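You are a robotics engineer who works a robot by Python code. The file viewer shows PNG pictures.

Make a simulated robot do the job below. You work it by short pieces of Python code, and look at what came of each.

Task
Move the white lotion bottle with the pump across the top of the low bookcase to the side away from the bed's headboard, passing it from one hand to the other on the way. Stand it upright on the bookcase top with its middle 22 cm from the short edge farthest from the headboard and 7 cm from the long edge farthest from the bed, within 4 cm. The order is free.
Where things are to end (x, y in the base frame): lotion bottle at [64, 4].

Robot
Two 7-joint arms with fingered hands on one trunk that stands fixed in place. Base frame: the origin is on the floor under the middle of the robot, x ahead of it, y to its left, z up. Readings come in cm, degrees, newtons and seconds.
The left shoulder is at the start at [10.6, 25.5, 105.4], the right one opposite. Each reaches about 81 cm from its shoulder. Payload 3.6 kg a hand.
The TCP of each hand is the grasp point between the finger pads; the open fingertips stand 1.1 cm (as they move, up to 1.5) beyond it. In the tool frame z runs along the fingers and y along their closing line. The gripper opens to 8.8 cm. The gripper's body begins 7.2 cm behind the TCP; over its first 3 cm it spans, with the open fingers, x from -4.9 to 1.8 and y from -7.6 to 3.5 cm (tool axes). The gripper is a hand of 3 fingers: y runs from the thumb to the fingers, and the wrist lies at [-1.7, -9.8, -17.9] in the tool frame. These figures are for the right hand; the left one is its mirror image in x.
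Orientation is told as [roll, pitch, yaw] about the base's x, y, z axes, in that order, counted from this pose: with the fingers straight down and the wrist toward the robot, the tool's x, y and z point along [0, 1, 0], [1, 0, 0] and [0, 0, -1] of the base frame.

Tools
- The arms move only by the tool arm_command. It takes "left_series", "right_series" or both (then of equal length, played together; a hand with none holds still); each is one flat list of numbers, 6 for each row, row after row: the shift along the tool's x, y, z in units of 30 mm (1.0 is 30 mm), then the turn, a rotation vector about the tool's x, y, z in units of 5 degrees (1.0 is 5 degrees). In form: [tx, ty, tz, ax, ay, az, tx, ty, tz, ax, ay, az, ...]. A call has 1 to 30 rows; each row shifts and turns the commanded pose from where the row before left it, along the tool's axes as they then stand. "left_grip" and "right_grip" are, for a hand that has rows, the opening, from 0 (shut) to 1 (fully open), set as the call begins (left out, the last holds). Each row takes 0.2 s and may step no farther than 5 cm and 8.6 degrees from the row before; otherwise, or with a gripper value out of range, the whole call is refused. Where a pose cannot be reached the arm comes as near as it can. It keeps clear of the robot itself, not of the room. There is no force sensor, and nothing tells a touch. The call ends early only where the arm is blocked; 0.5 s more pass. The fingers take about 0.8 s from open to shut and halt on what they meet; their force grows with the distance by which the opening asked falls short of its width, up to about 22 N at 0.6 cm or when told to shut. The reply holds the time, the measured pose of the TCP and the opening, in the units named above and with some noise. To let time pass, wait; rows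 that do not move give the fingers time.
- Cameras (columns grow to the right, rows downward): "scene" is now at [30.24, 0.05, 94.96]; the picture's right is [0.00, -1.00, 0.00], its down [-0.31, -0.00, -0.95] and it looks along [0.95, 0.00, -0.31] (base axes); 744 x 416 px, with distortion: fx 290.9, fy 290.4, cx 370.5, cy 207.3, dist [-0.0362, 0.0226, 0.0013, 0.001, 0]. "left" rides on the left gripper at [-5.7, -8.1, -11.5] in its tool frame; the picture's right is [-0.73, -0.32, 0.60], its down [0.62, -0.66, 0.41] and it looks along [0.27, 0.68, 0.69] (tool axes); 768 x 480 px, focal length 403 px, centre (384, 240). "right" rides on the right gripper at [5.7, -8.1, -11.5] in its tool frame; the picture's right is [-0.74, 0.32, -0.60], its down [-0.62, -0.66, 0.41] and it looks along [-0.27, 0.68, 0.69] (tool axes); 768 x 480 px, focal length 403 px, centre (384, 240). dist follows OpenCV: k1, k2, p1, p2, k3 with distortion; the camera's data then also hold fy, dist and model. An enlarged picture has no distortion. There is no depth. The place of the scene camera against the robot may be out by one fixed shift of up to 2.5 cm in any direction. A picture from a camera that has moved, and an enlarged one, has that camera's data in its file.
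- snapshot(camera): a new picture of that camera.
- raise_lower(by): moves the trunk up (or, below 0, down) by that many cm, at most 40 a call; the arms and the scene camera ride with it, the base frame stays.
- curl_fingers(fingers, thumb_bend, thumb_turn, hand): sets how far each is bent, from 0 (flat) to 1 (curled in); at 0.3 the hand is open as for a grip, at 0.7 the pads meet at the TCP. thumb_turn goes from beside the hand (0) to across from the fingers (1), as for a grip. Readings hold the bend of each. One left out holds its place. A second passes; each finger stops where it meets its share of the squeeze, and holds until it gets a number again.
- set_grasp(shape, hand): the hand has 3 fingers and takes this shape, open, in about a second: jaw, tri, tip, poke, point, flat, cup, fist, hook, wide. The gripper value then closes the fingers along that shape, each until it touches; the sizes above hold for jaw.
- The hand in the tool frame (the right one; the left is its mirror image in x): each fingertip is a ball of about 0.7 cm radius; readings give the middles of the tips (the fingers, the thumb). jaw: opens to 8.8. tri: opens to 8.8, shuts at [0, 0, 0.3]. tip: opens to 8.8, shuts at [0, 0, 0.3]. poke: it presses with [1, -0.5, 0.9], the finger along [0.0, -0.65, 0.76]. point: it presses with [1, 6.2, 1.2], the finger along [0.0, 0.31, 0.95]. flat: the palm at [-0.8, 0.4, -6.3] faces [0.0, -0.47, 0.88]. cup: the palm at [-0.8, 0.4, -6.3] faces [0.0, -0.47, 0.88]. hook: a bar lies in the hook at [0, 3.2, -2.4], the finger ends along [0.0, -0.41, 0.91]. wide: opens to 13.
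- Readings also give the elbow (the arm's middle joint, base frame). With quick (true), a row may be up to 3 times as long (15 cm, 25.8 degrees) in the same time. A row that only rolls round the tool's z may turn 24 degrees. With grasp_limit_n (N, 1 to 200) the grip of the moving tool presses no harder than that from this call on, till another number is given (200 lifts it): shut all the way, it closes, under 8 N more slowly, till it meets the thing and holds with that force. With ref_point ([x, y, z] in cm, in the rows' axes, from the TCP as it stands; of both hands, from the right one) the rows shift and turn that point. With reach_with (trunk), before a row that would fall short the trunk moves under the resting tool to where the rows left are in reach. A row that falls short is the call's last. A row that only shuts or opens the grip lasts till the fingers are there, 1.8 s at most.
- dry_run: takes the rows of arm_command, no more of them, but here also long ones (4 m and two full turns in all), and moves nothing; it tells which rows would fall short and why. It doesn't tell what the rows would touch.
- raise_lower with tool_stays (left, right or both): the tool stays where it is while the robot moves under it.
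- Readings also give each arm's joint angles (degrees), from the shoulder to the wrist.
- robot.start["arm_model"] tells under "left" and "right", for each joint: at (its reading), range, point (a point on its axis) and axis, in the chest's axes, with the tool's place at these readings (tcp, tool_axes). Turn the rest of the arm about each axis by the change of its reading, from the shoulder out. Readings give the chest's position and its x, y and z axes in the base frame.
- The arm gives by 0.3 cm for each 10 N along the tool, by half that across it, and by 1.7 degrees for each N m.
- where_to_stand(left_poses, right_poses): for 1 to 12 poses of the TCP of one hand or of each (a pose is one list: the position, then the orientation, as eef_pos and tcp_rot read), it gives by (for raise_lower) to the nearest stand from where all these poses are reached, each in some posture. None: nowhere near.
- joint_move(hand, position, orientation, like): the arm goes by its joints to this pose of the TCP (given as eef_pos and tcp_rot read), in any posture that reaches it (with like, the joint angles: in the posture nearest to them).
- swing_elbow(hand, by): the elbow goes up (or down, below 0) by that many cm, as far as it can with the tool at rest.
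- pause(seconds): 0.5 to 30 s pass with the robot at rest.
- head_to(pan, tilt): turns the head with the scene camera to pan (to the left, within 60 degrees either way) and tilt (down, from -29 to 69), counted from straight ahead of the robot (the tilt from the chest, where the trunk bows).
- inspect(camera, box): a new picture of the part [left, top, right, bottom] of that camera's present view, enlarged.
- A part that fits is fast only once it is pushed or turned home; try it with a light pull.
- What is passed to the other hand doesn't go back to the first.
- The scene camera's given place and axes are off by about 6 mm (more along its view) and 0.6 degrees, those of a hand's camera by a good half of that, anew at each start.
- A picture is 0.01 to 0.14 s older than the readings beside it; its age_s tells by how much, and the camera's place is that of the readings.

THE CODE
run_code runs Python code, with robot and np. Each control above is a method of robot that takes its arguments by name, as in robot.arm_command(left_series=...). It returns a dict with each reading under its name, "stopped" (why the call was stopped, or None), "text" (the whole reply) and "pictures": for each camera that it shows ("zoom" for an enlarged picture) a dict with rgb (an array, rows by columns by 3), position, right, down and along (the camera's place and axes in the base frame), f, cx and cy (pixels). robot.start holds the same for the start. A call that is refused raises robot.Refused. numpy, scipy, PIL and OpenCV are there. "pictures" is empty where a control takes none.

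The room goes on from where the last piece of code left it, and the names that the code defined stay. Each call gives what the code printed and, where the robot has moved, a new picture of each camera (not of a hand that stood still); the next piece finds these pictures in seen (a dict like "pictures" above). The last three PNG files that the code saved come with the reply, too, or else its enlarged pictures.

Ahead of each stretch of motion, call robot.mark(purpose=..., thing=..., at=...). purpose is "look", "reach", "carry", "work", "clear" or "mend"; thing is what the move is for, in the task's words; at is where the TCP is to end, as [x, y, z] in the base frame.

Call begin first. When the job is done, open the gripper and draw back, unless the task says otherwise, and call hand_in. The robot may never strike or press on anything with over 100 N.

Request:
begin()

```text
The code runs in /workdir/runs/start0.
time_s: 0.0
left_eef_pos: [48.07, 33.87, 102.8]
left_tcp_rot: [-0.1, 0.2, 0.0]
left_gripper_width: 8.77
left_shape: jaw
left_bend: [0.3, 0.3, 0.97]
left_fingertips: [[-1.09, 5.09, 0.29], [1.04, 5.19, 0.38], [-0.02, -5.16, 0.13]]
left_joint angles: [72.6, 56.5, -15.4, 125.1, 69.1, -115.3, 41.5]
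left_elbow: [27.48, 51.22, 98.89]
right_eef_pos: [52.89, -19.02, 95.92]
right_tcp_rot: [-0.1, 0.1, 0.0]
right_gripper_width: 8.73
right_shape: jaw
right_bend: [0.3, 0.3, 0.97]
right_fingertips: [[0.95, 5.14, 0.33], [-1.1, 5.1, 0.27], [-0.04, -5.07, 0.13]]
right_joint angles: [75.9, 34.2, -38.8, 123.6, 47.6, -115.6, 55.4]
right_elbow: [35.64, -41.48, 95.44]
trunk travel left (down, up): [-20.0, 55.7]
chest position: [9.11, 0.02, 105.9]
chest axes: [[0.9737, -0.0003, -0.2279], [0.0002, 1.0, -0.0004], [0.2279, 0.0004, 0.9737]]
head pan, tilt: [0.1, 17.9]
at 0 s; pictures: scene, right, left
```

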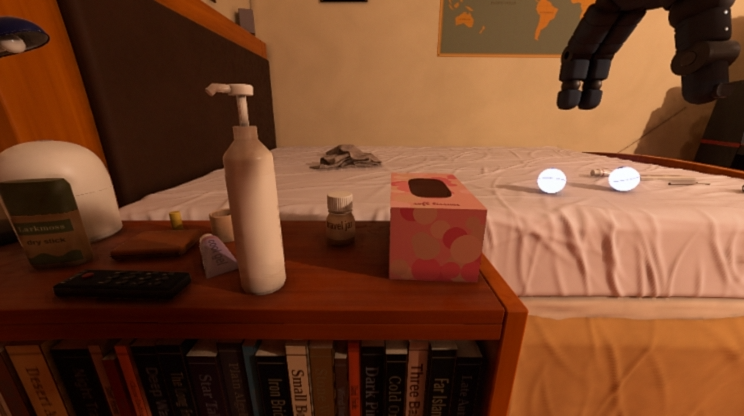

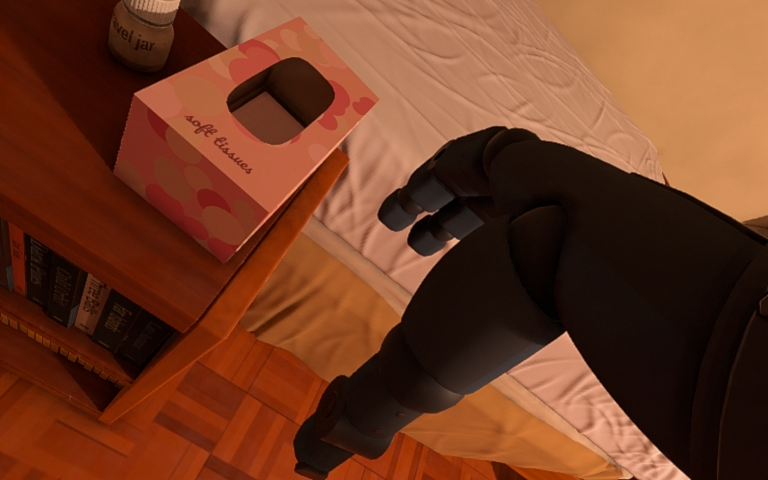

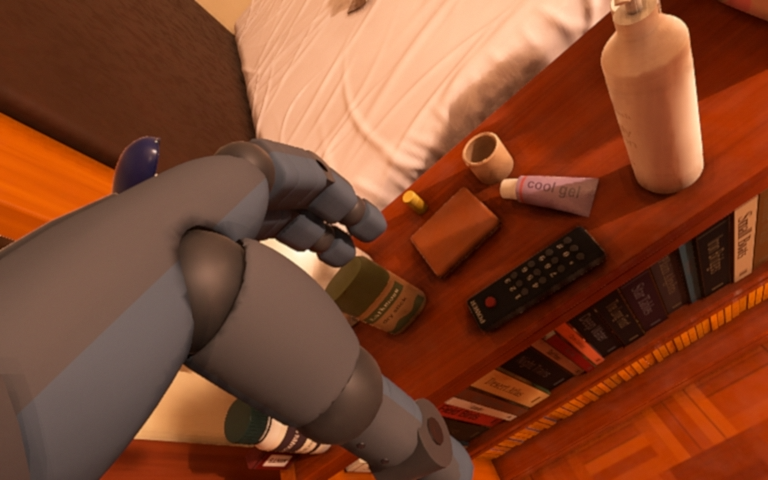

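```python
import json
print(robot.start.keys())
for k,v in robot.start['pictures'].items():
    print(k,{a:(b if a!='rgb' else b.shape) for a,b in v.items()})
print(robot.start['arm_model'])
print({k:v for k,v in robot.start.items() if k not in('pictures','arm_model')})
z=robot.inspect(camera='scene',box=[150,60,410,320])
print({a:(b if a!='rgb' else b.shape) for a,b in z['pictures']['zoom'].items()})
```

```text
dict_keys(['stopped', 'text', 'time_s', 'left_eef_pos', 'left_tcp_rot', 'left_gripper_width', 'left_shape', 'left_bend', 'left_fingertips', 'left_joint angles', 'left_elbow', 'right_eef_pos', 'right_tcp_rot', 'right_gripper_width', 'right_shape', 'right_bend', 'right_fingertips', 'right_joint angles', 'right_elbow', 'trunk travel left (down, up)', 'chest position', 'chest axes', 'head pan, tilt', 'pictures', 'arm_model'])
scene {'position': array([3.024e+01, 5.000e-02, 9.496e+01]), 'right': array([ 9.e-04, -1.e+00,  4.e-04]), 'down': array([-3.107e-01, -7.000e-04, -9.505e-01]), 'along': array([ 9.505e-01,  8.000e-04, -3.107e-01]), 'f': 290.9, 'cx': 370.5, 'cy': 207.3, 'fy': 290.4, 'dist': array([-0.0362,  0.0226,  0.0013,  0.001 ,  0.    ]), 'model': 'radial', 'age_s': 0.046, 'rgb': (416, 744, 3)}
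right {'position': array([ 44.86, -13.3 , 107.49]), 'right': array([ 0.3188, -0.7345,  0.599 ]), 'down': array([-0.6658, -0.6234, -0.4101]), 'along': array([ 0.6747, -0.2682, -0.6877]), 'f': 403.0, 'cx': 384.0, 'cy': 240.0, 'age_s': 0.028, 'rgb': (480, 768, 3)}
left {'position': array([ 40.11,  28.07, 114.5 ]), 'right': array([-0.3187, -0.7353, -0.5982]), 'down': array([-0.6663,  0.6226, -0.4103]), 'along': array([ 0.6741,  0.2678, -0.6884]), 'f': 403.0, 'cx': 384.0, 'cy': 240.0, 'age_s': 0.041, 'rgb': (480, 768, 3)}
{'left': {'at': [72.57, 56.52, -15.41, 125.13, 69.08, -115.29, 41.55], 'range': [[-66.0, 170.0], [-23.0, 147.0], [-147.0, 147.0], [2.0, 144.0], [-164.0, 164.0], [-115.0, 115.0], [-172.0, 172.0]], 'point': [[1.56, 18.61, 0.03], [1.56, 25.41, 0.03], [6.49, 33.22, -1.49], [19.45, 51.01, -2.55], [22.49, 47.23, 5.81], [24.51, 35.47, 21.34], [28.74, 35.47, 17.83]], 'axis': [[0.0001, -1.0, -0.0004], [0.2957, -0.0004, 0.9553], [-0.5269, -0.8342, 0.1628], [0.6896, -0.5316, -0.4918], [-0.1031, 0.6002, -0.7932], [-0.4232, -0.7481, -0.511], [-0.7698, -0.0005, 0.6383]], 'slides': [False, False, False, False, False, False, False], 'tcp': [38.15, 33.81, 6.18], 'tool_axes': [[-0.0001, 1.0, 0.0007], [0.973, -0.0001, 0.2307], [0.2307, 0.0007, -0.973]]}, 'right': {'at': [75.92, 34.15, -38.78, 123.64, 47.65, -115.6, 55.36], 'range': [[-66.0, 170.0], [-23.0, 147.0], [-147.0, 147.0], [2.0, 144.0], [-164.0, 164.0], [-115.0, 115.0], [-172.0, 172.0]], 'point': [[1.56, -18.7, 0.01], [1.56, -25.51, 0.01], [9.08, -30.76, -1.84], [28.17, -41.51, -4.21], [30.93, -35.19, 2.57], [30.81, -20.66, 15.69], [35.05, -20.66, 12.18]], 'axis': [[0.0001, -1.0, -0.0004], [-0.2393, 0.0004, -0.9709], [0.8036, -0.5612, -0.1983], [-0.275, -0.6455, 0.7125], [-0.0057, 0.7422, 0.6702], [0.5253, -0.5681, 0.6336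], [0.7698, 0.0, -0.6383]], 'slides': [False, False, False, False, False, False, False], 'tcp': [44.46, -18.98, 0.54], 'tool_axes': [[-0.0002, 1.0, -0.0003], [0.973, 0.0003, 0.2307], [0.2307, -0.0003, -0.973]]}}
{'stopped': None, 'text': 'time_s: 0.0\nleft_eef_pos: [48.07, 33.87, 102.8]\nleft_tcp_rot: [-0.1, 0.2, 0.0]\nleft_gripper_width: 8.77\nleft_shape: jaw\nleft_bend: [0.3, 0.3, 0.97]\nleft_fingertips: [[-1.09, 5.09, 0.29], [1.04, 5.19, 0.38], [-0.02, -5.16, 0.13]]\nleft_joint angles: [72.6, 56.5, -15.4, 125.1, 69.1, -115.3, 41.5]\nleft_elbow: [27.48, 51.22, 98.89]\nright_eef_pos: [52.89, -19.02, 95.92]\nright_tcp_rot: [-0.1, 0.1, 0.0]\nright_gripper_width: 8.73\nright_shape: jaw\nright_bend: [0.3, 0.3, 0.97]\nright_fingertips: [[0.95, 5.14, 0.33], [-1.1, 5.1, 0.27], [-0.04, -5.07, 0.13]]\nright_joint angles: [75.9, 34.2, -38.8, 123.6, 47.6, -115.6, 55.4]\nright_elbow: [35.64, -41.48, 95.44]\ntrunk travel left (down, up): [-20.0, 55.7]\nchest position: [9.11, 0.02, 105.9]\nchest axes: [[0.9737, -0.0003, -0.2279], [0.0002, 1.0, -0.0004], [0.2279, 0.0004, 0.9737]]\nhead pan, tilt: [0.1, 17.9]', 'time_s': 0.0, 'left_eef_pos': [48.07, 33.87, 102.8], 'left_tcp_rot': [-0.1, 0.2, 0.0], 'left_gripper_width': 8.77, 'left_shape': 'jaw', 'left_bend': [0.3, 0.3, 0.97], 'left_fingertips': [[-1.09, 5.09, 0.29], [1.04, 5.19, 0.38], [-0.02, -5.16, 0.13]], 'left_joint angles': [72.6, 56.5, -15.4, 125.1, 69.1, -115.3, 41.5], 'left_elbow': [27.48, 51.22, 98.89], 'right_eef_pos': [52.89, -19.02, 95.92], 'right_tcp_rot': [-0.1, 0.1, 0.0], 'right_gripper_width': 8.73, 'right_shape': 'jaw', 'right_bend': [0.3, 0.3, 0.97], 'right_fingertips': [[0.95, 5.14, 0.33], [-1.1, 5.1, 0.27], [-0.04, -5.07, 0.13]], 'right_joint angles': [75.9, 34.2, -38.8, 123.6, 47.6, -115.6, 55.4], 'right_elbow': [35.64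, -41.48, 95.44], 'trunk travel left (down, up)': [-20.0, 55.7], 'chest position': [9.11, 0.02, 105.9], 'chest axes': [[0.9737, -0.0003, -0.2279], [0.0002, 1.0, -0.0004], [0.2279, 0.0004, 0.9737]], 'head pan, tilt': [0.1, 17.9]}
{'position': array([3.024e+01, 5.000e-02, 9.496e+01]), 'right': array([ 9.e-04, -1.e+00,  4.e-04]), 'down': array([-3.107e-01, -7.000e-04, -9.505e-01]), 'along': array([ 9.505e-01,  8.000e-04, -3.107e-01]), 'f': 458.1, 'cx': 517.4, 'cy': 236.8, 'age_s': 0.046, 'rgb': (417, 744, 3)}
at 0 s; pictures: 002_zoom.png
```

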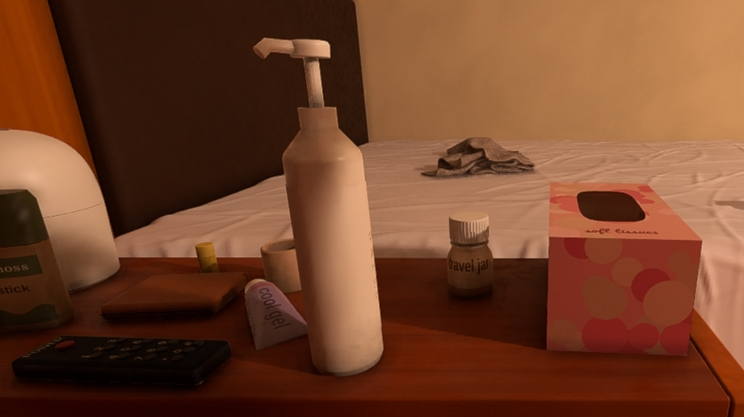

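```python
import cv2
from PIL import Image
from scipy.spatial.transform import Rotation as Rot
def ray(p,u,v):
    if 'dist' in p and p['dist'] is not None:
        K=np.array([[p['f'],0,p['cx']],[0,p.get('fy',p['f']),p['cy']],[0,0,1]])
        xy=cv2.undistortPoints(np.array([[[u,v]]],float),K,np.array(p['dist'],float))[0,0]
    else:
        xy=np.array([(u-p['cx'])/p['f'],(v-p['cy'])/p['f']])
    d=np.array(p['along'])+xy[0]*np.array(p['right'])+xy[1]*np.array(p['down'])
    return np.array(p['position'],float),d/np.linalg.norm(d)
def proj(p,X):
    X=np.atleast_2d(np.array(X,float))-p['position']
    c=np.stack([X@p['right'],X@p['down'],X@p['along']],1)
    if 'dist' in p:
        K=np.array([[p['f'],0,p['cx']],[0,p.get('fy',p['f']),p['cy']],[0,0,1]])
        return cv2.projectPoints(c,np.zeros(3),np.zeros(3),K,np.array(p['dist'],float))[0][:,0]
    return np.stack([p['cx']+p['f']*c[:,0]/c[:,2],p['cy']+p['f']*c[:,1]/c[:,2]],1)
def tri(*rs):
    A=np.zeros((3,3));b=np.zeros(3)
    for o,d in rs:
        M=np.eye(3)-np.outer(d,d);A+=M;b+=M@o
    X=np.linalg.solve(A,b)
    return X,[round(float(np.linalg.norm(np.cross(X-o,d))),2) for o,d in rs]
def onz(r,z):
    o,d=r;return o+d*(z-o[2])/d[2]
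P0=robot.start['pictures']
zs=robot.inspect(camera='scene',box=[300,150,560,340])['pictures']['zoom']
zr=robot.inspect(camera='right',box=[60,0,420,360])['pictures']['zoom']
zl=robot.inspect(camera='left',box=[384,0,768,340])['pictures']['zoom']
for q in (zs,zr,zl): print({a:(b if a!='rgb' else b.shape) for a,b in q.items()})
```

```text
{'position': array([3.024e+01, 5.000e-02, 9.496e+01]), 'right': array([ 9.e-04, -1.e+00,  4.e-04]), 'down': array([-3.107e-01, -7.000e-04, -9.505e-01]), 'along': array([ 9.505e-01,  8.000e-04, -3.107e-01]), 'f': 630.2, 'cx': 241.5, 'cy': 126.0, 'age_s': 0.046, 'rgb': (417, 744, 3)}
{'position': array([ 44.86, -13.3 , 107.49]), 'right': array([ 0.3188, -0.7345,  0.599 ]), 'down': array([-0.6658, -0.6234, -0.4101]), 'along': array([ 0.6747, -0.2682, -0.6877]), 'f': 537.3, 'cx': 512.0, 'cy': 320.0, 'age_s': 0.028, 'rgb': (480, 768, 3)}
{'position': array([ 40.11,  28.07, 114.5 ]), 'right': array([-0.3187, -0.7353, -0.5982]), 'down': array([-0.6663,  0.6226, -0.4103]), 'along': array([ 0.6741,  0.2678, -0.6884]), 'f': 568.9, 'cx': 225.9, 'cy': 338.8, 'age_s': 0.041, 'rgb': (480, 768, 3)}
at 0 s; pictures: 003_zoom.png, 004_zoom.png, 005_zoom.png
```

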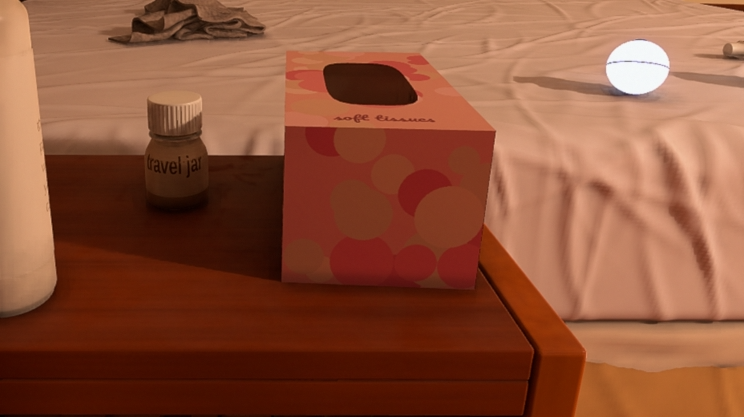

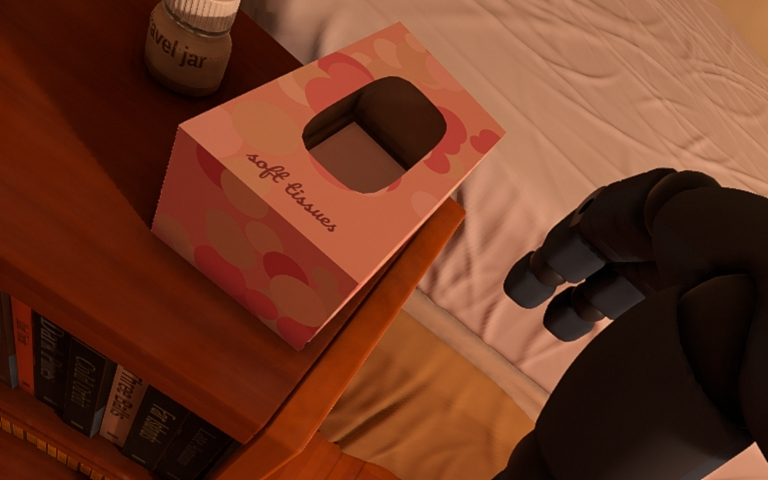

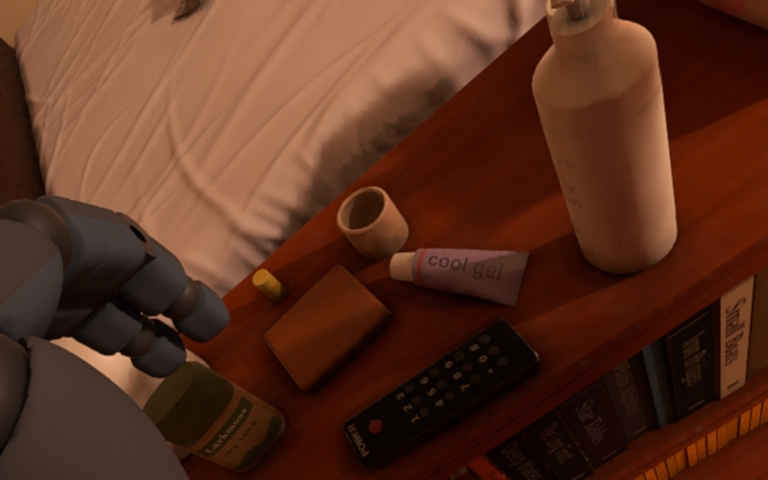

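```python
z1=z['pictures']['zoom']
C=[('tFTL',zs,(285,126),zr,(179,126)),('tFTR',zs,(495,131),zr,(359,284)),('tBTL',zs,(287,52),zr,(400,21)),('tBTR',zs,(419,54),zr,(506,132)),
('tFBL',zs,(282,281),zr,(151,231)),('tFBR',zs,(475,290),zr,(301,350)),('corner',zs,(533,348),zr,(244,443)),
('yel',z1,(204,245),zl,(262,278)),('gel',z1,(257,349),zl,(515,305)),('pow',z1,(64,344),zl,(376,427))]
for n,a,pa,b,pb in C:
    X,e=tri(ray(a,*pa),ray(b,*pb));print(n,X.round(1),e)
from scipy.optimize import least_squares
def res(s):
    r=[]
    for n,a,pa,b,pb in C:
        o1,d1=ray(a,*pa);o2,d2=ray(b,*pb)
        nn=np.cross(d1,d2);nn/=np.linalg.norm(nn)
        r.append((o1+s-o2)@nn/0.15)
    return np.r_[r,s/1.5]
s=least_squares(res,np.zeros(3));print(s.x,s.fun.round(2))
for n,a,pa,b,pb in C:
    o,d=ray(a,*pa)
    X,e=tri((o+s.x,d),ray(b,*pb));print(n,X.round(1),e)
```

```text
tFTL [63.5 -2.5 84. ] [0.18, 0.18]
tFTR [ 62.6 -13.7  84.1] [0.07, 0.07]
tBTL [84.3 -3.9 84. ] [0.07, 0.07]
tBTR [ 83.3 -15.1  84.1] [0.02, 0.02]
tFBL [63.6 -2.5 74.1] [0.11, 0.11]
tFBR [ 63.  -13.8  74. ] [0.03, 0.03]
corner [ 55.9 -14.4  75.1] [0.3, 0.3]
yel [79.8 36.3 77.5] [0.32, 0.32]
gel [63.4 21.9 74.1] [0.28, 0.28]
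pow [61.  35.1 76. ] [0.28, 0.28]
[-0.56081814  0.14115825 -0.25638006] [ 1.26 -0.6   0.02 -1.07  0.21 -2.06  2.36 -0.49  0.16  0.22 -0.37  0.09
 -0.17]
tFTL [63.8 -2.3 83.5] [0.09, 0.09]
tFTR [ 62.9 -13.8  83.6] [0.04, 0.04]
tBTL [85.  -3.8 83.6] [0.0, 0.0]
tBTR [ 83.9 -15.2  83.6] [0.08, 0.08]
tFBL [63.9 -2.3 73.4] [0.02, 0.02]
tFBR [ 63.3 -14.   73.2] [0.15, 0.15]
corner [ 56.1 -14.5  74.3] [0.18, 0.18]
yel [79.7 36.5 77.3] [0.04, 0.04]
gel [63.3 22.1 73.8] [0.01, 0.01]
pow [60.8 35.3 75.8] [0.02, 0.02]
at 0 s; pictures: none, as the robot has not moved
```

```python
S=np.array([-0.4,0.1,-0.2])
def sh(p):
    q=dict(p);q['position']=np.array(p['position'])+S;return q
zt=73.7
z1s=sh(z1);zss=sh(zs);sc0=sh(P0['scene'])
for n,p,uv in [('bot front',z1s,(346,376)),('bot left',z1s,(311,358)),('bot right',z1s,(383,352)),
 ('back edge',zss,(60,155)),('back edge',zss,(280,156)),('front edge',zss,(0,350)),('front edge',zss,(530,349)),('side out',zss,(585,350)),('side back',zss,(485,226)),
 ('front',sc0,(0,312)),('front',sc0,(250,311)),('front',sc0,(500,310)),('jar front',zss,(177,211)),
 ('L back',zl,(230,295)),('L back',zl,(540,20)),('L front',zl,(470,450)),('L front',zl,(750,250)),('bot L',zl,(628,273)),('R',zr,(0,258)),('R',zr,(244,443)),('R',zr,(466,213)),('R',zr,(303,62)),('R',zr,(300,450))]:
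    print(n,onz(ray(p,*uv),zt).round(1))
zb=robot.inspect(camera='scene',box=[190,70,310,190])['pictures']['zoom']
zb2=robot.inspect(camera='scene',box=[190,180,320,310])['pictures']['zoom']
zl2=robot.inspect(camera='left',box=[560,0,768,210])['pictures']['zoom']
for q in (zb,zb2,zl2): print(q['f'],q['cx'],q['cy'],q['rgb'].shape)
```

```text
bot front [59.9 13.3 73.7]
bot left [62.3 17.  73.7]
bot right [63.2 11.4 73.7]
back edge [85.4 17.3 73.7]
back edge [85.2 -3.4 73.7]
front edge [57.1 12.6 73.7]
front edge [ 57.2 -14.7  73.7]
side out [ 57.1 -17.5  73.7]
side back [ 71.  -17.5  73.7]
front [57.  41.3 73.7]
front [56.9 13.7 73.7]
front [ 57.1 -14.4  73.7]
jar front [73.4  5.1 73.7]
L back [84.7 41.3 73.7]
L back [85.2  2.9 73.7]
L front [56.3 31.  73.7]
L front [56.9 10.5 73.7]
bot L [60.3 15.6 73.7]
R [57.4  0.8 73.7]
R [ 56.2 -14.7  73.7]
R [ 85.  -17.5  73.7]
R [85.5  1.5 73.7]
R [ 57.7 -17.6  73.7]
988.6 787.1 475.8 (417, 744, 3)
919.8 741.3 87.9 (417, 744, 3)
921.1 -109.7 548.6 (480, 768, 3)
at 0 s; pictures: 006_zoom.png, 007_zoom.png, 008_zoom.png
```

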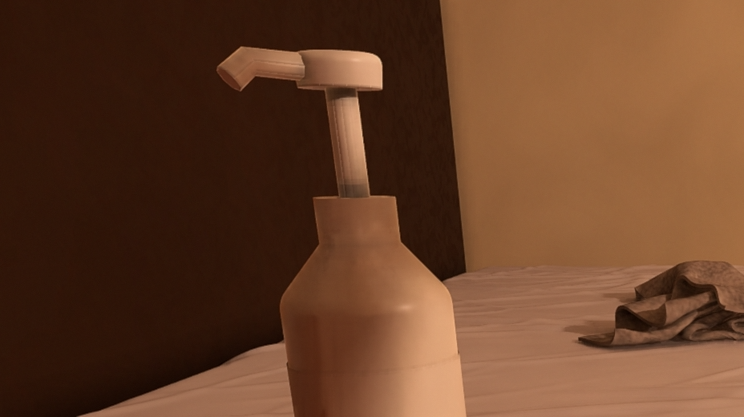

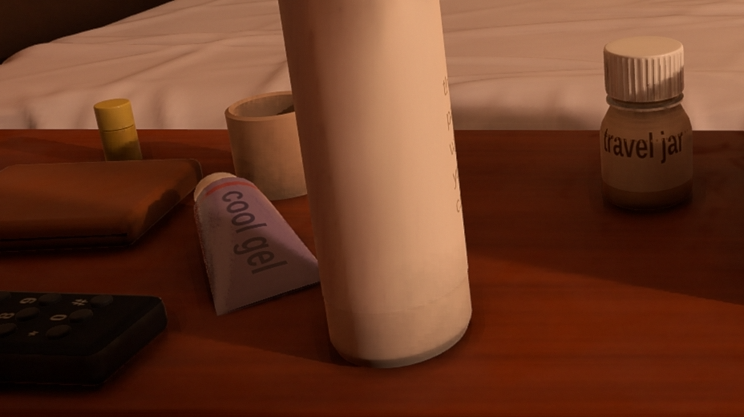

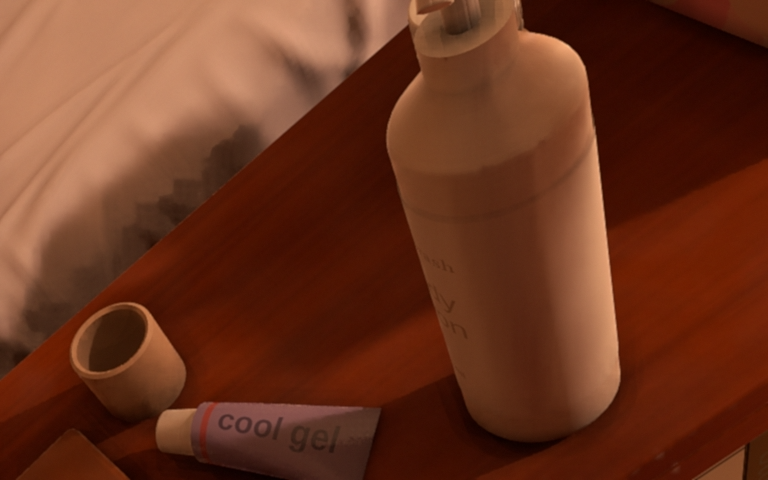

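```python
zbs=sh(zb);zb2s=sh(zb2)
# silhouette rays
sil=[(zbs,(283,345)),(zbs,(293,410)),(zbs,(456,330)),(zbs,(465,410)),(zb2s,(281,20)),(zb2s,(306,200)),(zb2s,(328,320)),(zb2s,(442,20)),(zb2s,(458,170)),(zb2s,(470,295)),
(zl2,(399,190)),(zl2,(430,290)),(zl2,(460,390)),(zl2,(597,150)),(zl2,(608,260)),(zl2,(619,360))]
def rr(q):
    out=[]
    for p,uv in sil:
        o,d=ray(p,*uv);n=np.array([-d[1],d[0]]);n/=np.linalg.norm(n)
        out.append(abs((q[:2]-o[:2])@n)-q[2])
    return out
f=least_squares(rr,[62.5,14.3,2.7]);print(f.x,f.fun.round(2))
bc=f.x[:2]
def hat(p,uv,c=bc,off=0):
    o,d=ray(p,*uv);t=((c-o[:2])@d[:2])/(d[:2]@d[:2])-off/np.linalg.norm(d[:2]);return (o+t*d).round(2)
for n,uv in [('top',(340,51)),('headL',(298,70)),('headR',(382,72)),('head bottom',(340,90)),('spout',(218,70)),('neck top L',(314,197)),('neck top R',(396,197)),('neck bot L',(319,244)),('neck bot R',(401,241)),('shoulder L',(280,303)),('shoulder R',(452,297)),('stemL',(331,140)),('stemR',(364,140))]:
    print(n,hat(zbs,uv))
print('bottom front',hat(zb2s,(400,367),off=2.5), hat(zl2,(540,441),off=2.5))
print(tri(ray(zbs,355,196),ray(zl2,463,20)))
print(tri(ray(zbs,230,79),ray(zl2,432,2)))
for n,p,uv in [('jar top',zss,(174,96)),]:
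    print(n,hat(p,uv,c=np.array([75.5,5.3])))
```

```text
[62.3825731  13.92259927  2.69240483] [-0.03 -0.02 -0.04 -0.02 -0.03  0.09 -0.    0.02  0.04  0.   -0.05 -0.02
  0.06 -0.02 -0.01  0.02]
top [62.44 13.79 97.69]
headL [61.93 14.91 97.12]
headR [62.84 12.74 97.13]
head bottom [62.38 13.92 96.58]
spout [60.87 16.76 97.04]
neck top L [61.9  14.97 93.44]
neck top R [62.83 12.76 93.4 ]
neck bot L [61.88 15.01 92.  ]
neck bot R [62.83 12.76 92.02]
shoulder L [61.22 16.2  90.24]
shoulder R [63.23 11.43 90.15]
stemL [62.21 14.33 95.13]
stemR [62.57 13.45 95.13]
bottom front [59.96 13.23 73.67] [60.46 15.58 73.48]
(array([62.23993927, 13.91919492, 93.36020246]), [0.13, 0.13])
(array([59.93572845, 16.02677236, 96.67611913]), [0.09, 0.09])
jar top [75.5   5.26 82.2 ]
at 0 s; pictures: none, as the robot has not moved
```

```python
from scipy.spatial.transform import Slerp
from scipy.interpolate import CubicSpline, PchipInterpolator
R0=np.array([[0,1,0],[1,0,0],[0,0,-1]],float).T
def Rrpy(r): return Rot.from_euler('xyz',r,degrees=True).as_matrix()@R0
def rpy(R): return Rot.from_matrix(R@R0.T).as_euler('xyz',degrees=True)
def RL(th): return Rrpy([-90,0,90+th])
def RR(th): return Rrpy([90,0,th-90])
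def pose(rd,h): return np.array(rd[h+'_eef_pos'],float),Rrpy(rd[h+'_tcp_rot'])
def rows(p0,Ra,path):
    out=[];p,R=p0,Ra
    for q,Q in path:
        out+=list(R.T@(q-p)/3)+list(Rot.from_matrix(R.T@Q).as_rotvec(degrees=True)/5)
        p,R=q,Q
    return [float(x) for x in out]
def ease(n,a=0.25):
    t=np.linspace(0,1,1001);v=np.minimum(1,np.minimum(t,1-t)/a);s=np.cumsum(v);s/=s[-1]
    return np.interp(np.arange(1,n+1)/n,t,s)
def bez(P,s):
    P=[np.array(p,float) for p in P]
    while len(P)>1: P=[a*(1-s)+b*s for a,b in zip(P[:-1],P[1:])]
    return P[0]
def curve(P,Ra,Rb,n,r0=0,r1=1,a=0.25):
    sl=Slerp([0,1],Rot.from_matrix([Ra,Rb]))
    return [(bez(P,s),sl(np.clip((s-r0)/(r1-r0),0,1)).as_matrix()) for s in ease(n,a)]
def mx(r):
    a=np.array(r).reshape(-1,6);return len(a),round(np.linalg.norm(a[:,:3],axis=1).max()*3,2),round(np.linalg.norm(a[:,3:],axis=1).max()*5,2)
def brief(rd):
    print(rd['stopped']);print(rd['text'])
print(RL(-30).round(2),RR(60).round(2))
for n,uv in [('rem',(503,320)),('rem',(540,358)),('rem',(365,468)),('rem',(344,428)),('gel',(529,251)),('gel',(515,305))]:
    print(n,onz(ray(zl,*uv),75.7 if n=='rem' else 74.2).round(1))
thL=-35
bz=73.7
gL=np.array([bc[0],bc[1],80.8])+0.8*RL(thL)[:,2]
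preL=gL-9*RL(thL)[:,2]
pL,RLs=pose(robot.start,'left');pR,RRs=pose(robot.start,'right')
path=curve([pL,[48,30,90],preL-3*RL(thL)[:,2]+[0,0,1],preL],RLs,RL(thL),17,0,1)
r1=rows(pL,RLs,path);print(mx(r1),gL,preL)
print(robot.dry_run(left_series=r1)['text'])
H=np.array([58,7.])
print(robot.where_to_stand(left_poses=[list(gL)+list(rpy(RL(thL))),[58,7,87]+list(rpy(RL(-68)))],right_poses=[[58,7,94]+list(rpy(RR(68))),[64,4.5,87.4]+list(rpy(RR(45)))])['text'])
```

```text
[[-0.    0.5   0.87]
 [ 0.    0.87 -0.5 ]
 [-1.    0.   -0.  ]] [[ 0.    0.87  0.5 ]
 [ 0.   -0.5   0.87]
 [ 1.    0.   -0.  ]]
rem [61.8 23.6 75.7]
rem [58.  23.7 75.7]
rem [58.7 37.7 75.7]
rem [62.4 37.5 75.7]
gel [66.  18.7 74.2]
gel [63.1 22.1 74.2]
(17, np.float64(2.9), np.float64(8.02)) [63.03789473 13.46373812 80.8       ] [55.66552634 18.62592604 80.8       ]
every row is in reach
left fingertips at the last pose, as now bent (base frame): [[58.7, 22.7, 81.9], [58.8, 22.7, 79.9], [52.7, 14.4, 80.9]]
by: -10.0
at 0 s; pictures: scene
```

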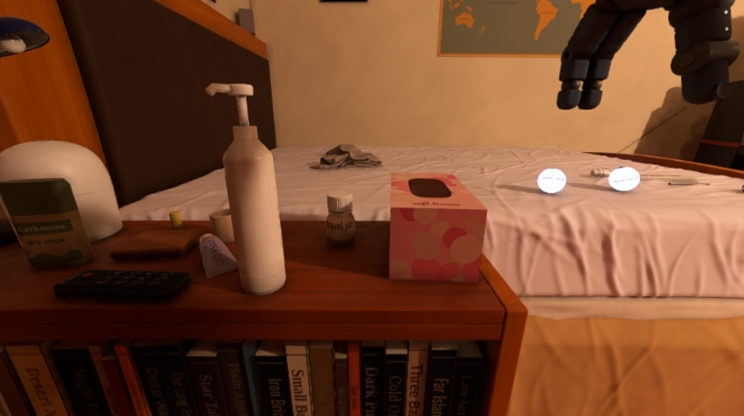

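```python
for h,p,R in [('left',gL,RL(-35)),('left',gL,RL(-45)),('left',[58,7,87],RL(-68)),('left',[58,7,87],RL(-55)),('left',[58,10,87],RL(-68)),('right',[58,7,94],RR(68)),('right',[58,7,94],RR(55)),('right',[58,3,94],RR(68)),('right',[64,4.5,87.4],RR(45)),('right',[64,4.5,87.4],RR(60))]:
    print(h,np.round(p,1),rpy(R).round(0),robot.where_to_stand(**{h+'_poses':[[float(x) for x in list(p)+list(rpy(R))]]})['text'])
AM=robot.start['arm_model']
def fk(h,q,cp,cA):
    m=AM[h];R=np.eye(3);t=np.zeros(3);pts=[]
    for i in range(7):
        a=np.array(m['axis'][i]);p=np.array(m['point'][i])
        pts.append(R@p+t)
        Ri=Rot.from_rotvec(a/np.linalg.norm(a)*np.radians(q[i]-m['at'][i])).as_matrix()
        t=R@(p-Ri@p)+t;R=R@Ri
    A=np.array(cA).T
    return A@(R@np.array(m['tcp'])+t)+cp,A@R@np.array(m['tool_axes']).T,np.array([A@x+cp for x in pts])
cp=np.array(robot.start['chest position']);cA=robot.start['chest axes']
print(fk('left',robot.start['left_joint angles'],cp,cA))
```

```text
left [63.  13.5 80.8] [-90.   0.  55.] by: -10.0
left [63.  13.5 80.8] [-90.   0.  45.] by: 0.0
left [58  7 87] [-90.   0.  22.] by: 0.0
left [58  7 87] [-90.   0.  35.] by: 0.0
left [58 10 87] [-90.   0.  22.] by: 0.0
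right [58  7 94] [ 90.   0. -22.] by: 0.0
right [58  7 94] [ 90.   0. -35.] by: 0.0
right [58  3 94] [ 90.   0. -22.] by: 0.0
right [64.   4.5 87.4] [ 90.   0. -45.] by: 0.0
right [64.   4.5 87.4] [ 90.   0. -30.] by: 0.0
(array([ 47.67488151,  33.81962953, 103.2273602 ]), array([[ 1.06898961e-03,  9.99985896e-01,  2.93695387e-03],
       [ 9.99999779e-01, -1.10633537e-03,  2.08085013e-04],
       [ 2.73256436e-04,  2.93664764e-03, -9.99986771e-01]]), array([[ 10.639531  ,  18.629544  , 105.566243  ],
       [ 10.64089247,  25.429544  , 105.56352302],
       [ 15.10010358,  33.23565443, 102.95778353],
       [ 27.48840107,  51.01717883,  98.96863039],
       [ 32.35033068,  47.24411814, 106.42144366],
       [ 37.84935184,  35.49827158, 121.09599248],
       [ 41.1683948 ,  35.49278255, 116.71445831]]))
at 0 s; pictures: scene
```

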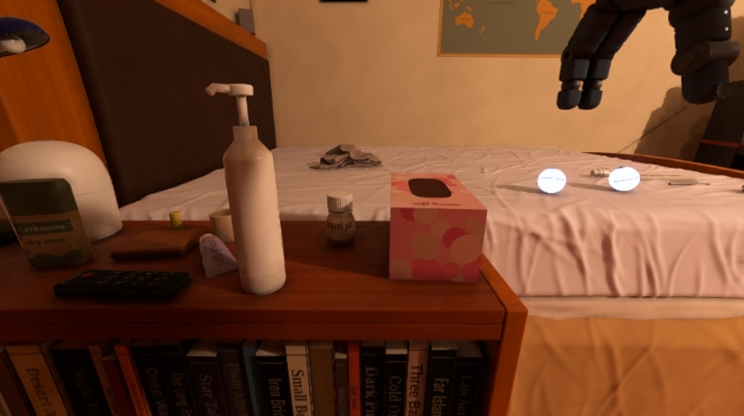

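```python
def ik(h,p,R,q0,w=0.002):
    m=AM[h];lo=np.array(m['range'])[:,0]-1;hi=np.array(m['range'])[:,1]+1
    def r(q):
        a,B,_=fk(h,q,cp,cA)
        return np.r_[a-p,Rot.from_matrix(B.T@R).as_rotvec(degrees=True)*0.3,w*(q-q0)]
    s=least_squares(r,np.clip(q0,lo+.01,hi-.01),bounds=(lo,hi));return s.x,np.linalg.norm(s.fun[:6])
for thL in (-35,-42,-48):
    gL=np.array([bc[0],bc[1],80.9])+0.8*RL(thL)[:,2]
    preL=gL-9*RL(thL)[:,2]
    path=curve([pL,[48,30,90],preL-3*RL(thL)[:,2]+[0,0,1],preL],RLs,RL(thL),17,0,1)+curve([preL,gL],RL(thL),RL(thL),5)+curve([gL,gL+[0,0,6],[58,7,87]],RL(thL),RL(-68),7)
    r1=rows(pL,RLs,path);print(thL,mx(r1))
    print(robot.dry_run(left_series=r1)['text'])
    q=np.array(robot.start['left_joint angles'])
    for i,(p,R) in enumerate(path):
        q,e=ik('left',p,R,q)
        if i in (8,16,21,28): print(i,q.round(0),round(e,2),fk('left',q,cp,cA)[2][[3,5]].round(1).tolist())
```

```text
-35 (29, np.float64(2.89), np.float64(8.02))
every row is in reach
left fingertips at the last pose, as now bent (base frame): [[62.7, 8.7, 88.1], [62.7, 8.7, 86.1], [53.2, 5.0, 87.1]]
8 [ 10.  27.   3. 140.  23. -66.  65.] 0.0 [[12.2, 39.7, 77.7], [33.9, 31.5, 95.0]]
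16 [  0. -13.   0. 117.   5. -14.  73.] 0.0 [[6.8, 18.4, 75.3], [35.4, 20.9, 79.2]]
21 [ 14. -22.   2. 101.  -2. -11.  69.] 0.0 [[14.0, 13.8, 76.6], [42.8, 15.7, 79.2]]
28 [ 19.   9. -18. 113.  31. -28.  73.] 0.0 [[16.9, 29.6, 75.1], [42.2, 19.9, 85.3]]
-42 (29, np.float64(2.87), np.float64(7.8))
every row is in reach
left fingertips at the last pose, as now bent (base frame): [[62.7, 8.7, 88.1], [62.7, 8.7, 86.1], [53.2, 5.0, 87.1]]
8 [ 12.  28.   6. 137.  32. -66.  60.] 0.0 [[12.9, 40.3, 78.1], [35.1, 33.3, 95.3]]
16 [  3.  -5.   1. 116.  23. -17.  64.] 0.0 [[7.9, 23.0, 74.4], [36.4, 24.1, 79.2]]
21 [ 15. -15.  -0. 102.  16. -15.  60.] 0.0 [[14.4, 17.6, 75.5], [43.1, 18.1, 79.2]]
28 [ 18.   4. -13. 113.  37. -31.  62.] 0.0 [[16.2, 26.8, 74.7], [42.2, 19.9, 85.3]]
-48 (29, np.float64(2.86), np.float64(7.64))
every row is in reach
left fingertips at the last pose, as now bent (base frame): [[62.7, 8.6, 88.1], [62.8, 8.6, 86.1], [53.2, 5.0, 87.1]]
8 [ 13.  29.   7. 134.  38. -66.  56.] 0.0 [[13.6, 40.9, 78.5], [36.2, 34.7, 95.5]]
16 [  5.   2.   1. 114.  38. -19.  55.] 0.0 [[9.1, 26.6, 74.3], [37.7, 26.8, 79.2]]
21 [ 16.  -9.  -2. 101.  30. -18.  52.] 0.0 [[15.1, 20.4, 74.9], [43.7, 20.1, 79.2]]
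28 [ 17.  -1. -10. 113.  40. -34.  55.] 0.0 [[15.7, 24.4, 74.7], [42.2, 19.9, 85.3]]
at 0 s; pictures: scene
```

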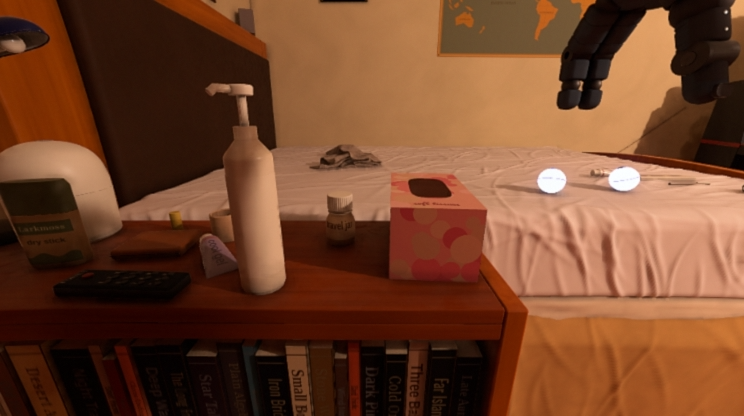

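```python
thL=-48
RgL=RL(thL)
gL=np.array([bc[0],bc[1],81.0])+0.8*RgL[:,2]
preL=gL-8.5*RgL[:,2]+[0,0,1.8]
path=curve([pL,[48.5,31.5,93],preL-3.5*RgL[:,2]+[0,0,1.2],preL],RLs,RgL,16,0,1,a=0.22)
r1=rows(pL,RLs,path);print(mx(r1))
tips=np.array([[-1,5.1,.3],[1,5.1,.3],[0,-5.2,.1]])
print('min dist',min(np.linalg.norm((p+tips@R.T)[:,:2]-bc,axis=1).min() for p,R in path))
robot.mark(purpose='reach',thing='lotion bottle',at=[float(x) for x in gL.round(1)])
rd=robot.arm_command(left_series=r1,left_grip=1.0)
brief(rd);print(preL)
```

```text
(16, np.float64(2.55), np.float64(7.8))
min dist 8.987213138676527
None
time_s: 4.2
left_eef_pos: [57.07, 19.76, 82.84]
left_tcp_rot: [-90.2, -0.4, 42.1]
left_gripper_width: 8.77
left_shape: jaw
left_bend: [0.3, 0.3, 0.97]
left_fingertips: [[-1.09, 5.09, 0.29], [1.04, 5.19, 0.38], [-0.02, -5.16, 0.13]]
left_joint angles: [5.8, 7.2, -3.0, 117.2, 21.0, -19.5, 76.7]
left_elbow: [9.57, 29.29, 74.58]
right_eef_pos: [52.89, -18.94, 95.78]
right_tcp_rot: [-0.1, 0.1, 0.0]
right_gripper_width: 8.73
right_shape: jaw
right_bend: [0.3, 0.3, 0.97]
right_fingertips: [[0.95, 5.14, 0.33], [-1.1, 5.1, 0.27], [-0.04, -5.07, 0.13]]
right_joint angles: [75.7, 34.2, -38.9, 123.5, 47.5, -115.4, 55.3]
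right_elbow: [35.64, -41.48, 95.44]
left joints allow a turn about the tool's z of: [310.0, -140.0]
trunk travel left (down, up): [-20.0, 55.7]
chest position: [8.94, -0.0, 105.94]
chest axes: [[0.974, 0.0, -0.2264], [0.0, 1.0, 0.0002], [0.2264, -0.0002, 0.974]]
head pan, tilt: [0.1, 17.9]
[57.23026743 19.64481442 82.8       ]
at 4 s; pictures: scene, left
```

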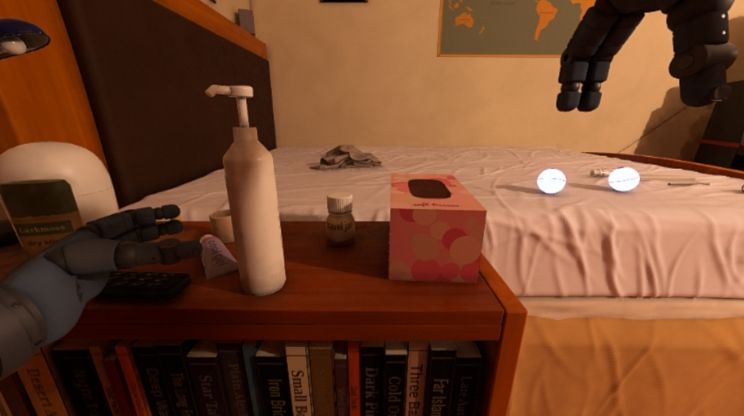

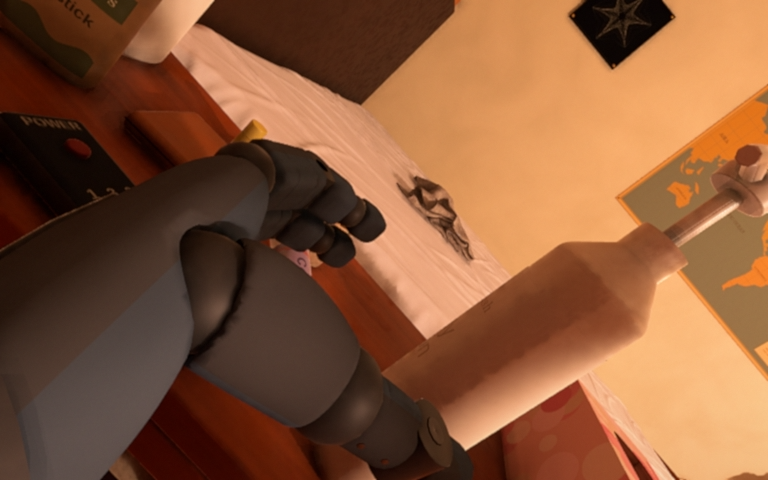

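```python
def drawb(p,c,z0,name,up=np.array([0,0,1.]),scale=1):
    im=np.ascontiguousarray(p['rgb'].copy())
    im=cv2.resize(im,None,fx=scale,fy=scale,interpolation=cv2.INTER_CUBIC)
    a=np.linspace(0,2*np.pi,40)
    e1=np.cross(up,[0,1,0]);e1/=np.linalg.norm(e1);e2=np.cross(up,e1)
    for h,r in [(0,2.5),(0.5,2.69),(4,2.69),(8,2.69),(12,2.69),(16.5,2.69),(18.3,1.2),(19.7,1.2),(24,1.15)]:
        X=np.array([c[0],c[1],z0])+h*up+r*(np.cos(a)[:,None]*e1+np.sin(a)[:,None]*e2)
        uv=(proj(p,X)+.5)*scale-.5
        cv2.polylines(im,[(uv*16).astype(np.int32)],False,(0,255,0),1,cv2.LINE_AA,4)
    Image.fromarray(im).save(name)
L1=seen['left']
drawb(L1,bc,73.7,'a.png',scale=2)
sil2=[(L1,(400,359)),(L1,(540,259)),(L1,(490,436)),(L1,(600,365))]
print({k:v for k,v in L1.items() if k!='rgb'})
for p,uv in sil2:
    o,d=ray(p,*uv);n=np.array([-d[1],d[0]]);n/=np.linalg.norm(n);print((bc-o[:2])@n)
zz=robot.inspect(camera='scene',box=[0,170,260,380])
```

```text
{'position': array([43.31, 22.83, 88.66]), 'right': array([ 0.1611, -0.6607,  0.7332]), 'down': array([-0.2137, -0.7486, -0.6276]), 'along': array([ 0.9635, -0.0556, -0.2617]), 'f': 403.0, 'cx': 384.0, 'cy': 240.0, 'age_s': 0.04}
-2.4062144318526486
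-2.2701182005382794
3.0425567512044234
2.9647019929404967
at 4 s; pictures: a.png
```

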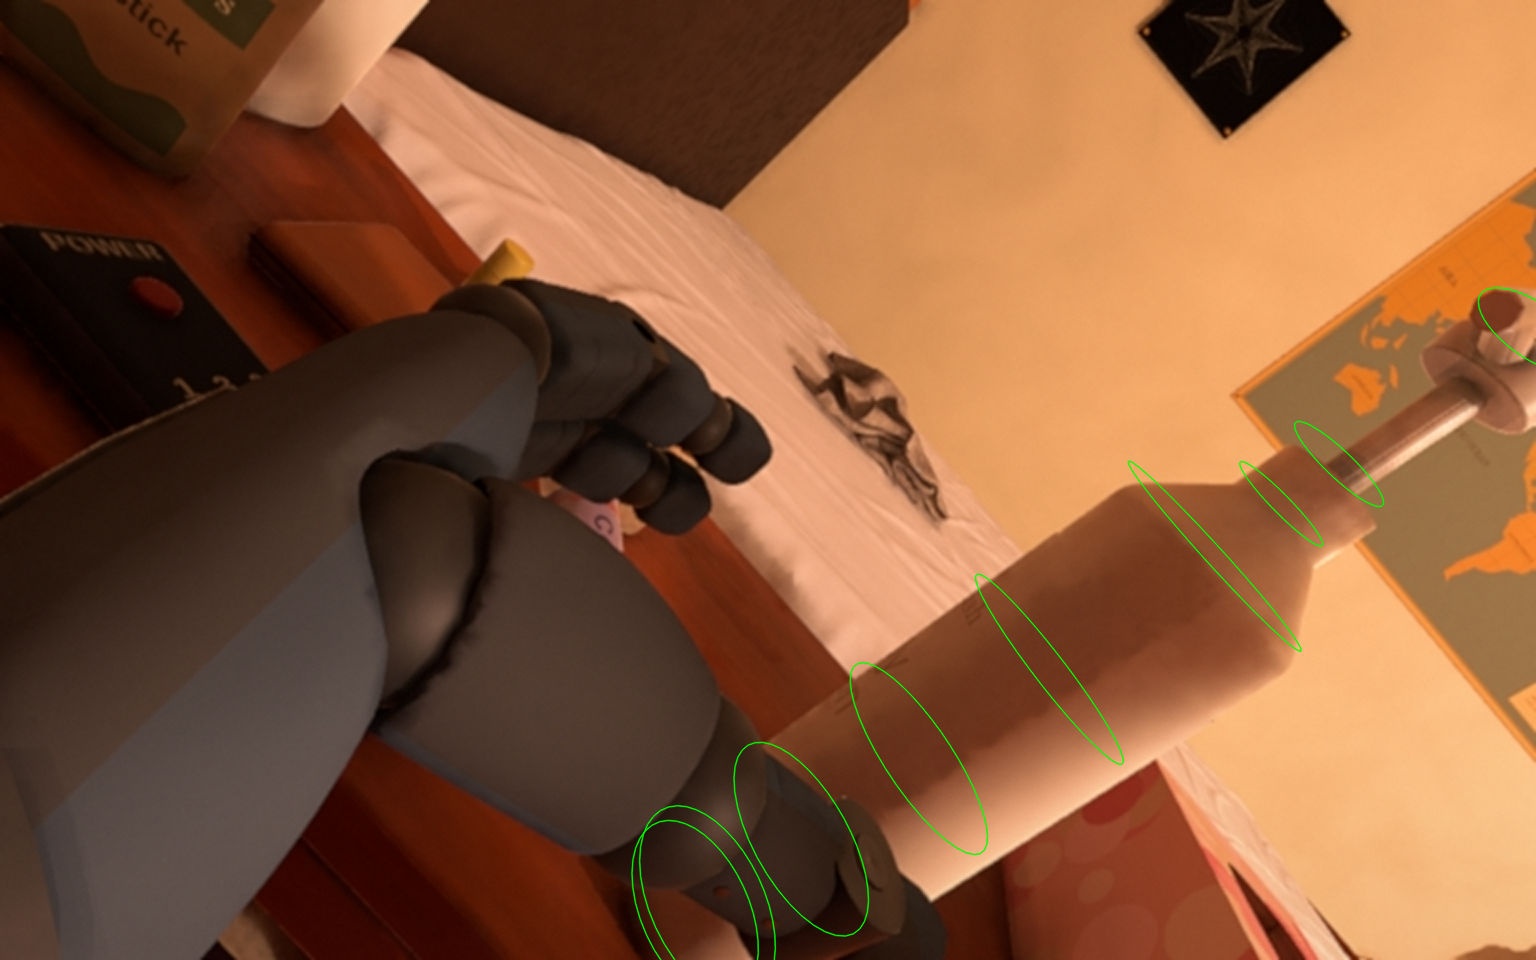

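```python
bc2=np.array([62.3,13.7])
gL=np.array([bc2[0],bc2[1],81.0])+0.8*RgL[:,2]
path=curve([preL,preL+4*RgL[:,2]+[-0.05,-0.1,-0.4],gL],RgL,RgL,6,a=0.35)
r=rows(preL,RgL,path);print(mx(r))
robot.mark(purpose='reach',thing='lotion bottle',at=[float(x) for x in gL.round(1)])
rd=robot.arm_command(left_series=r)
print(rd['stopped'],rd['left_eef_pos'],rd['left_tcp_rot'],gL)
if rd['stopped'] is None and np.linalg.norm(np.array(rd['left_eef_pos'])-gL)<0.6:
    rd=robot.arm_command(left_series=[0]*6,left_grip=0.0)
brief(rd)
```

```text
(6, np.float64(2.3), np.float64(0.0))
None [62.66, 13.08, 81.17] [-90.2, -0.4, 42.1] [62.83530449 13.10548414 81.        ]
None
time_s: 8.2
left_eef_pos: [62.66, 13.1, 81.22]
left_tcp_rot: [-90.2, -0.4, 42.1]
left_gripper_width: 4.17
left_shape: jaw
left_bend: [0.51, 0.51, 1.0]
left_fingertips: [[-1.01, 2.87, 0.4], [0.99, 2.8, 0.4], [-0.01, -2.97, 0.28]]
left_joint angles: [15.6, -2.6, -7.8, 102.9, 11.2, -15.8, 76.6]
left_elbow: [14.97, 23.51, 74.43]
right_eef_pos: [52.89, -18.97, 95.78]
right_tcp_rot: [0.0, 0.1, 0.0]
right_gripper_width: 8.73
right_shape: jaw
right_bend: [0.3, 0.3, 0.97]
right_fingertips: [[0.95, 5.14, 0.33], [-1.1, 5.1, 0.27], [-0.04, -5.07, 0.13]]
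right_joint angles: [75.8, 34.2, -38.8, 123.5, 47.6, -115.5, 55.3]
right_elbow: [35.64, -41.48, 95.44]
left joints allow a turn about the tool's z of: [300.0, -10.0]
trunk travel left (down, up): [-20.0, 55.7]
chest position: [9.04, -0.01, 106.0]
chest axes: [[0.9738, 0.0001, -0.2273], [0.0, 1.0, 0.0005], [0.2273, -0.0005, 0.9738]]
head pan, tilt: [0.1, 17.9]
at 8 s; pictures: scene, left
```

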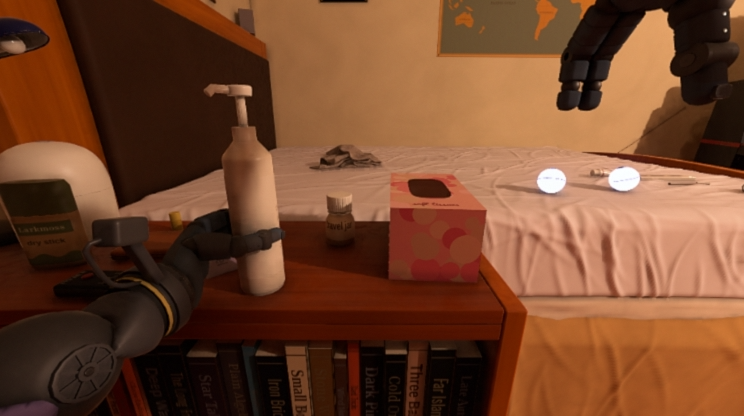

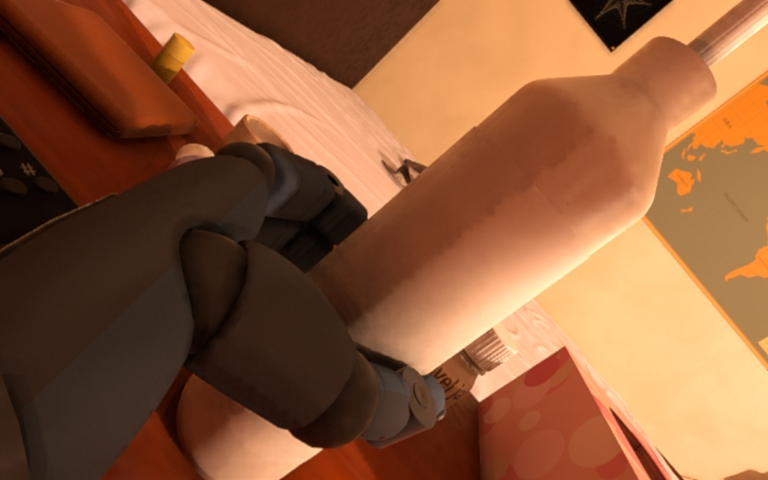

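```python
L2=seen['left'];rdG=rd
for uv in [(345,243),(420,178),(500,110),(450,355),(530,298),(610,238)]:
    o,d=ray(L2,*uv);n=np.array([-d[1],d[0]]);n/=np.linalg.norm(n);print(round((bc2-o[:2])@n,2))
zz=robot.inspect(camera='scene',box=[70,150,330,340])['pictures']['zoom']
drawb(sh(zz),bc,73.7,'b.png',scale=2)
drawb(L2,bc2,73.7,'a.png',scale=1.5)
```

```text
-2.56
-2.53
-2.47
2.68
2.68
2.61
at 8 s; pictures: b.png, a.png
```

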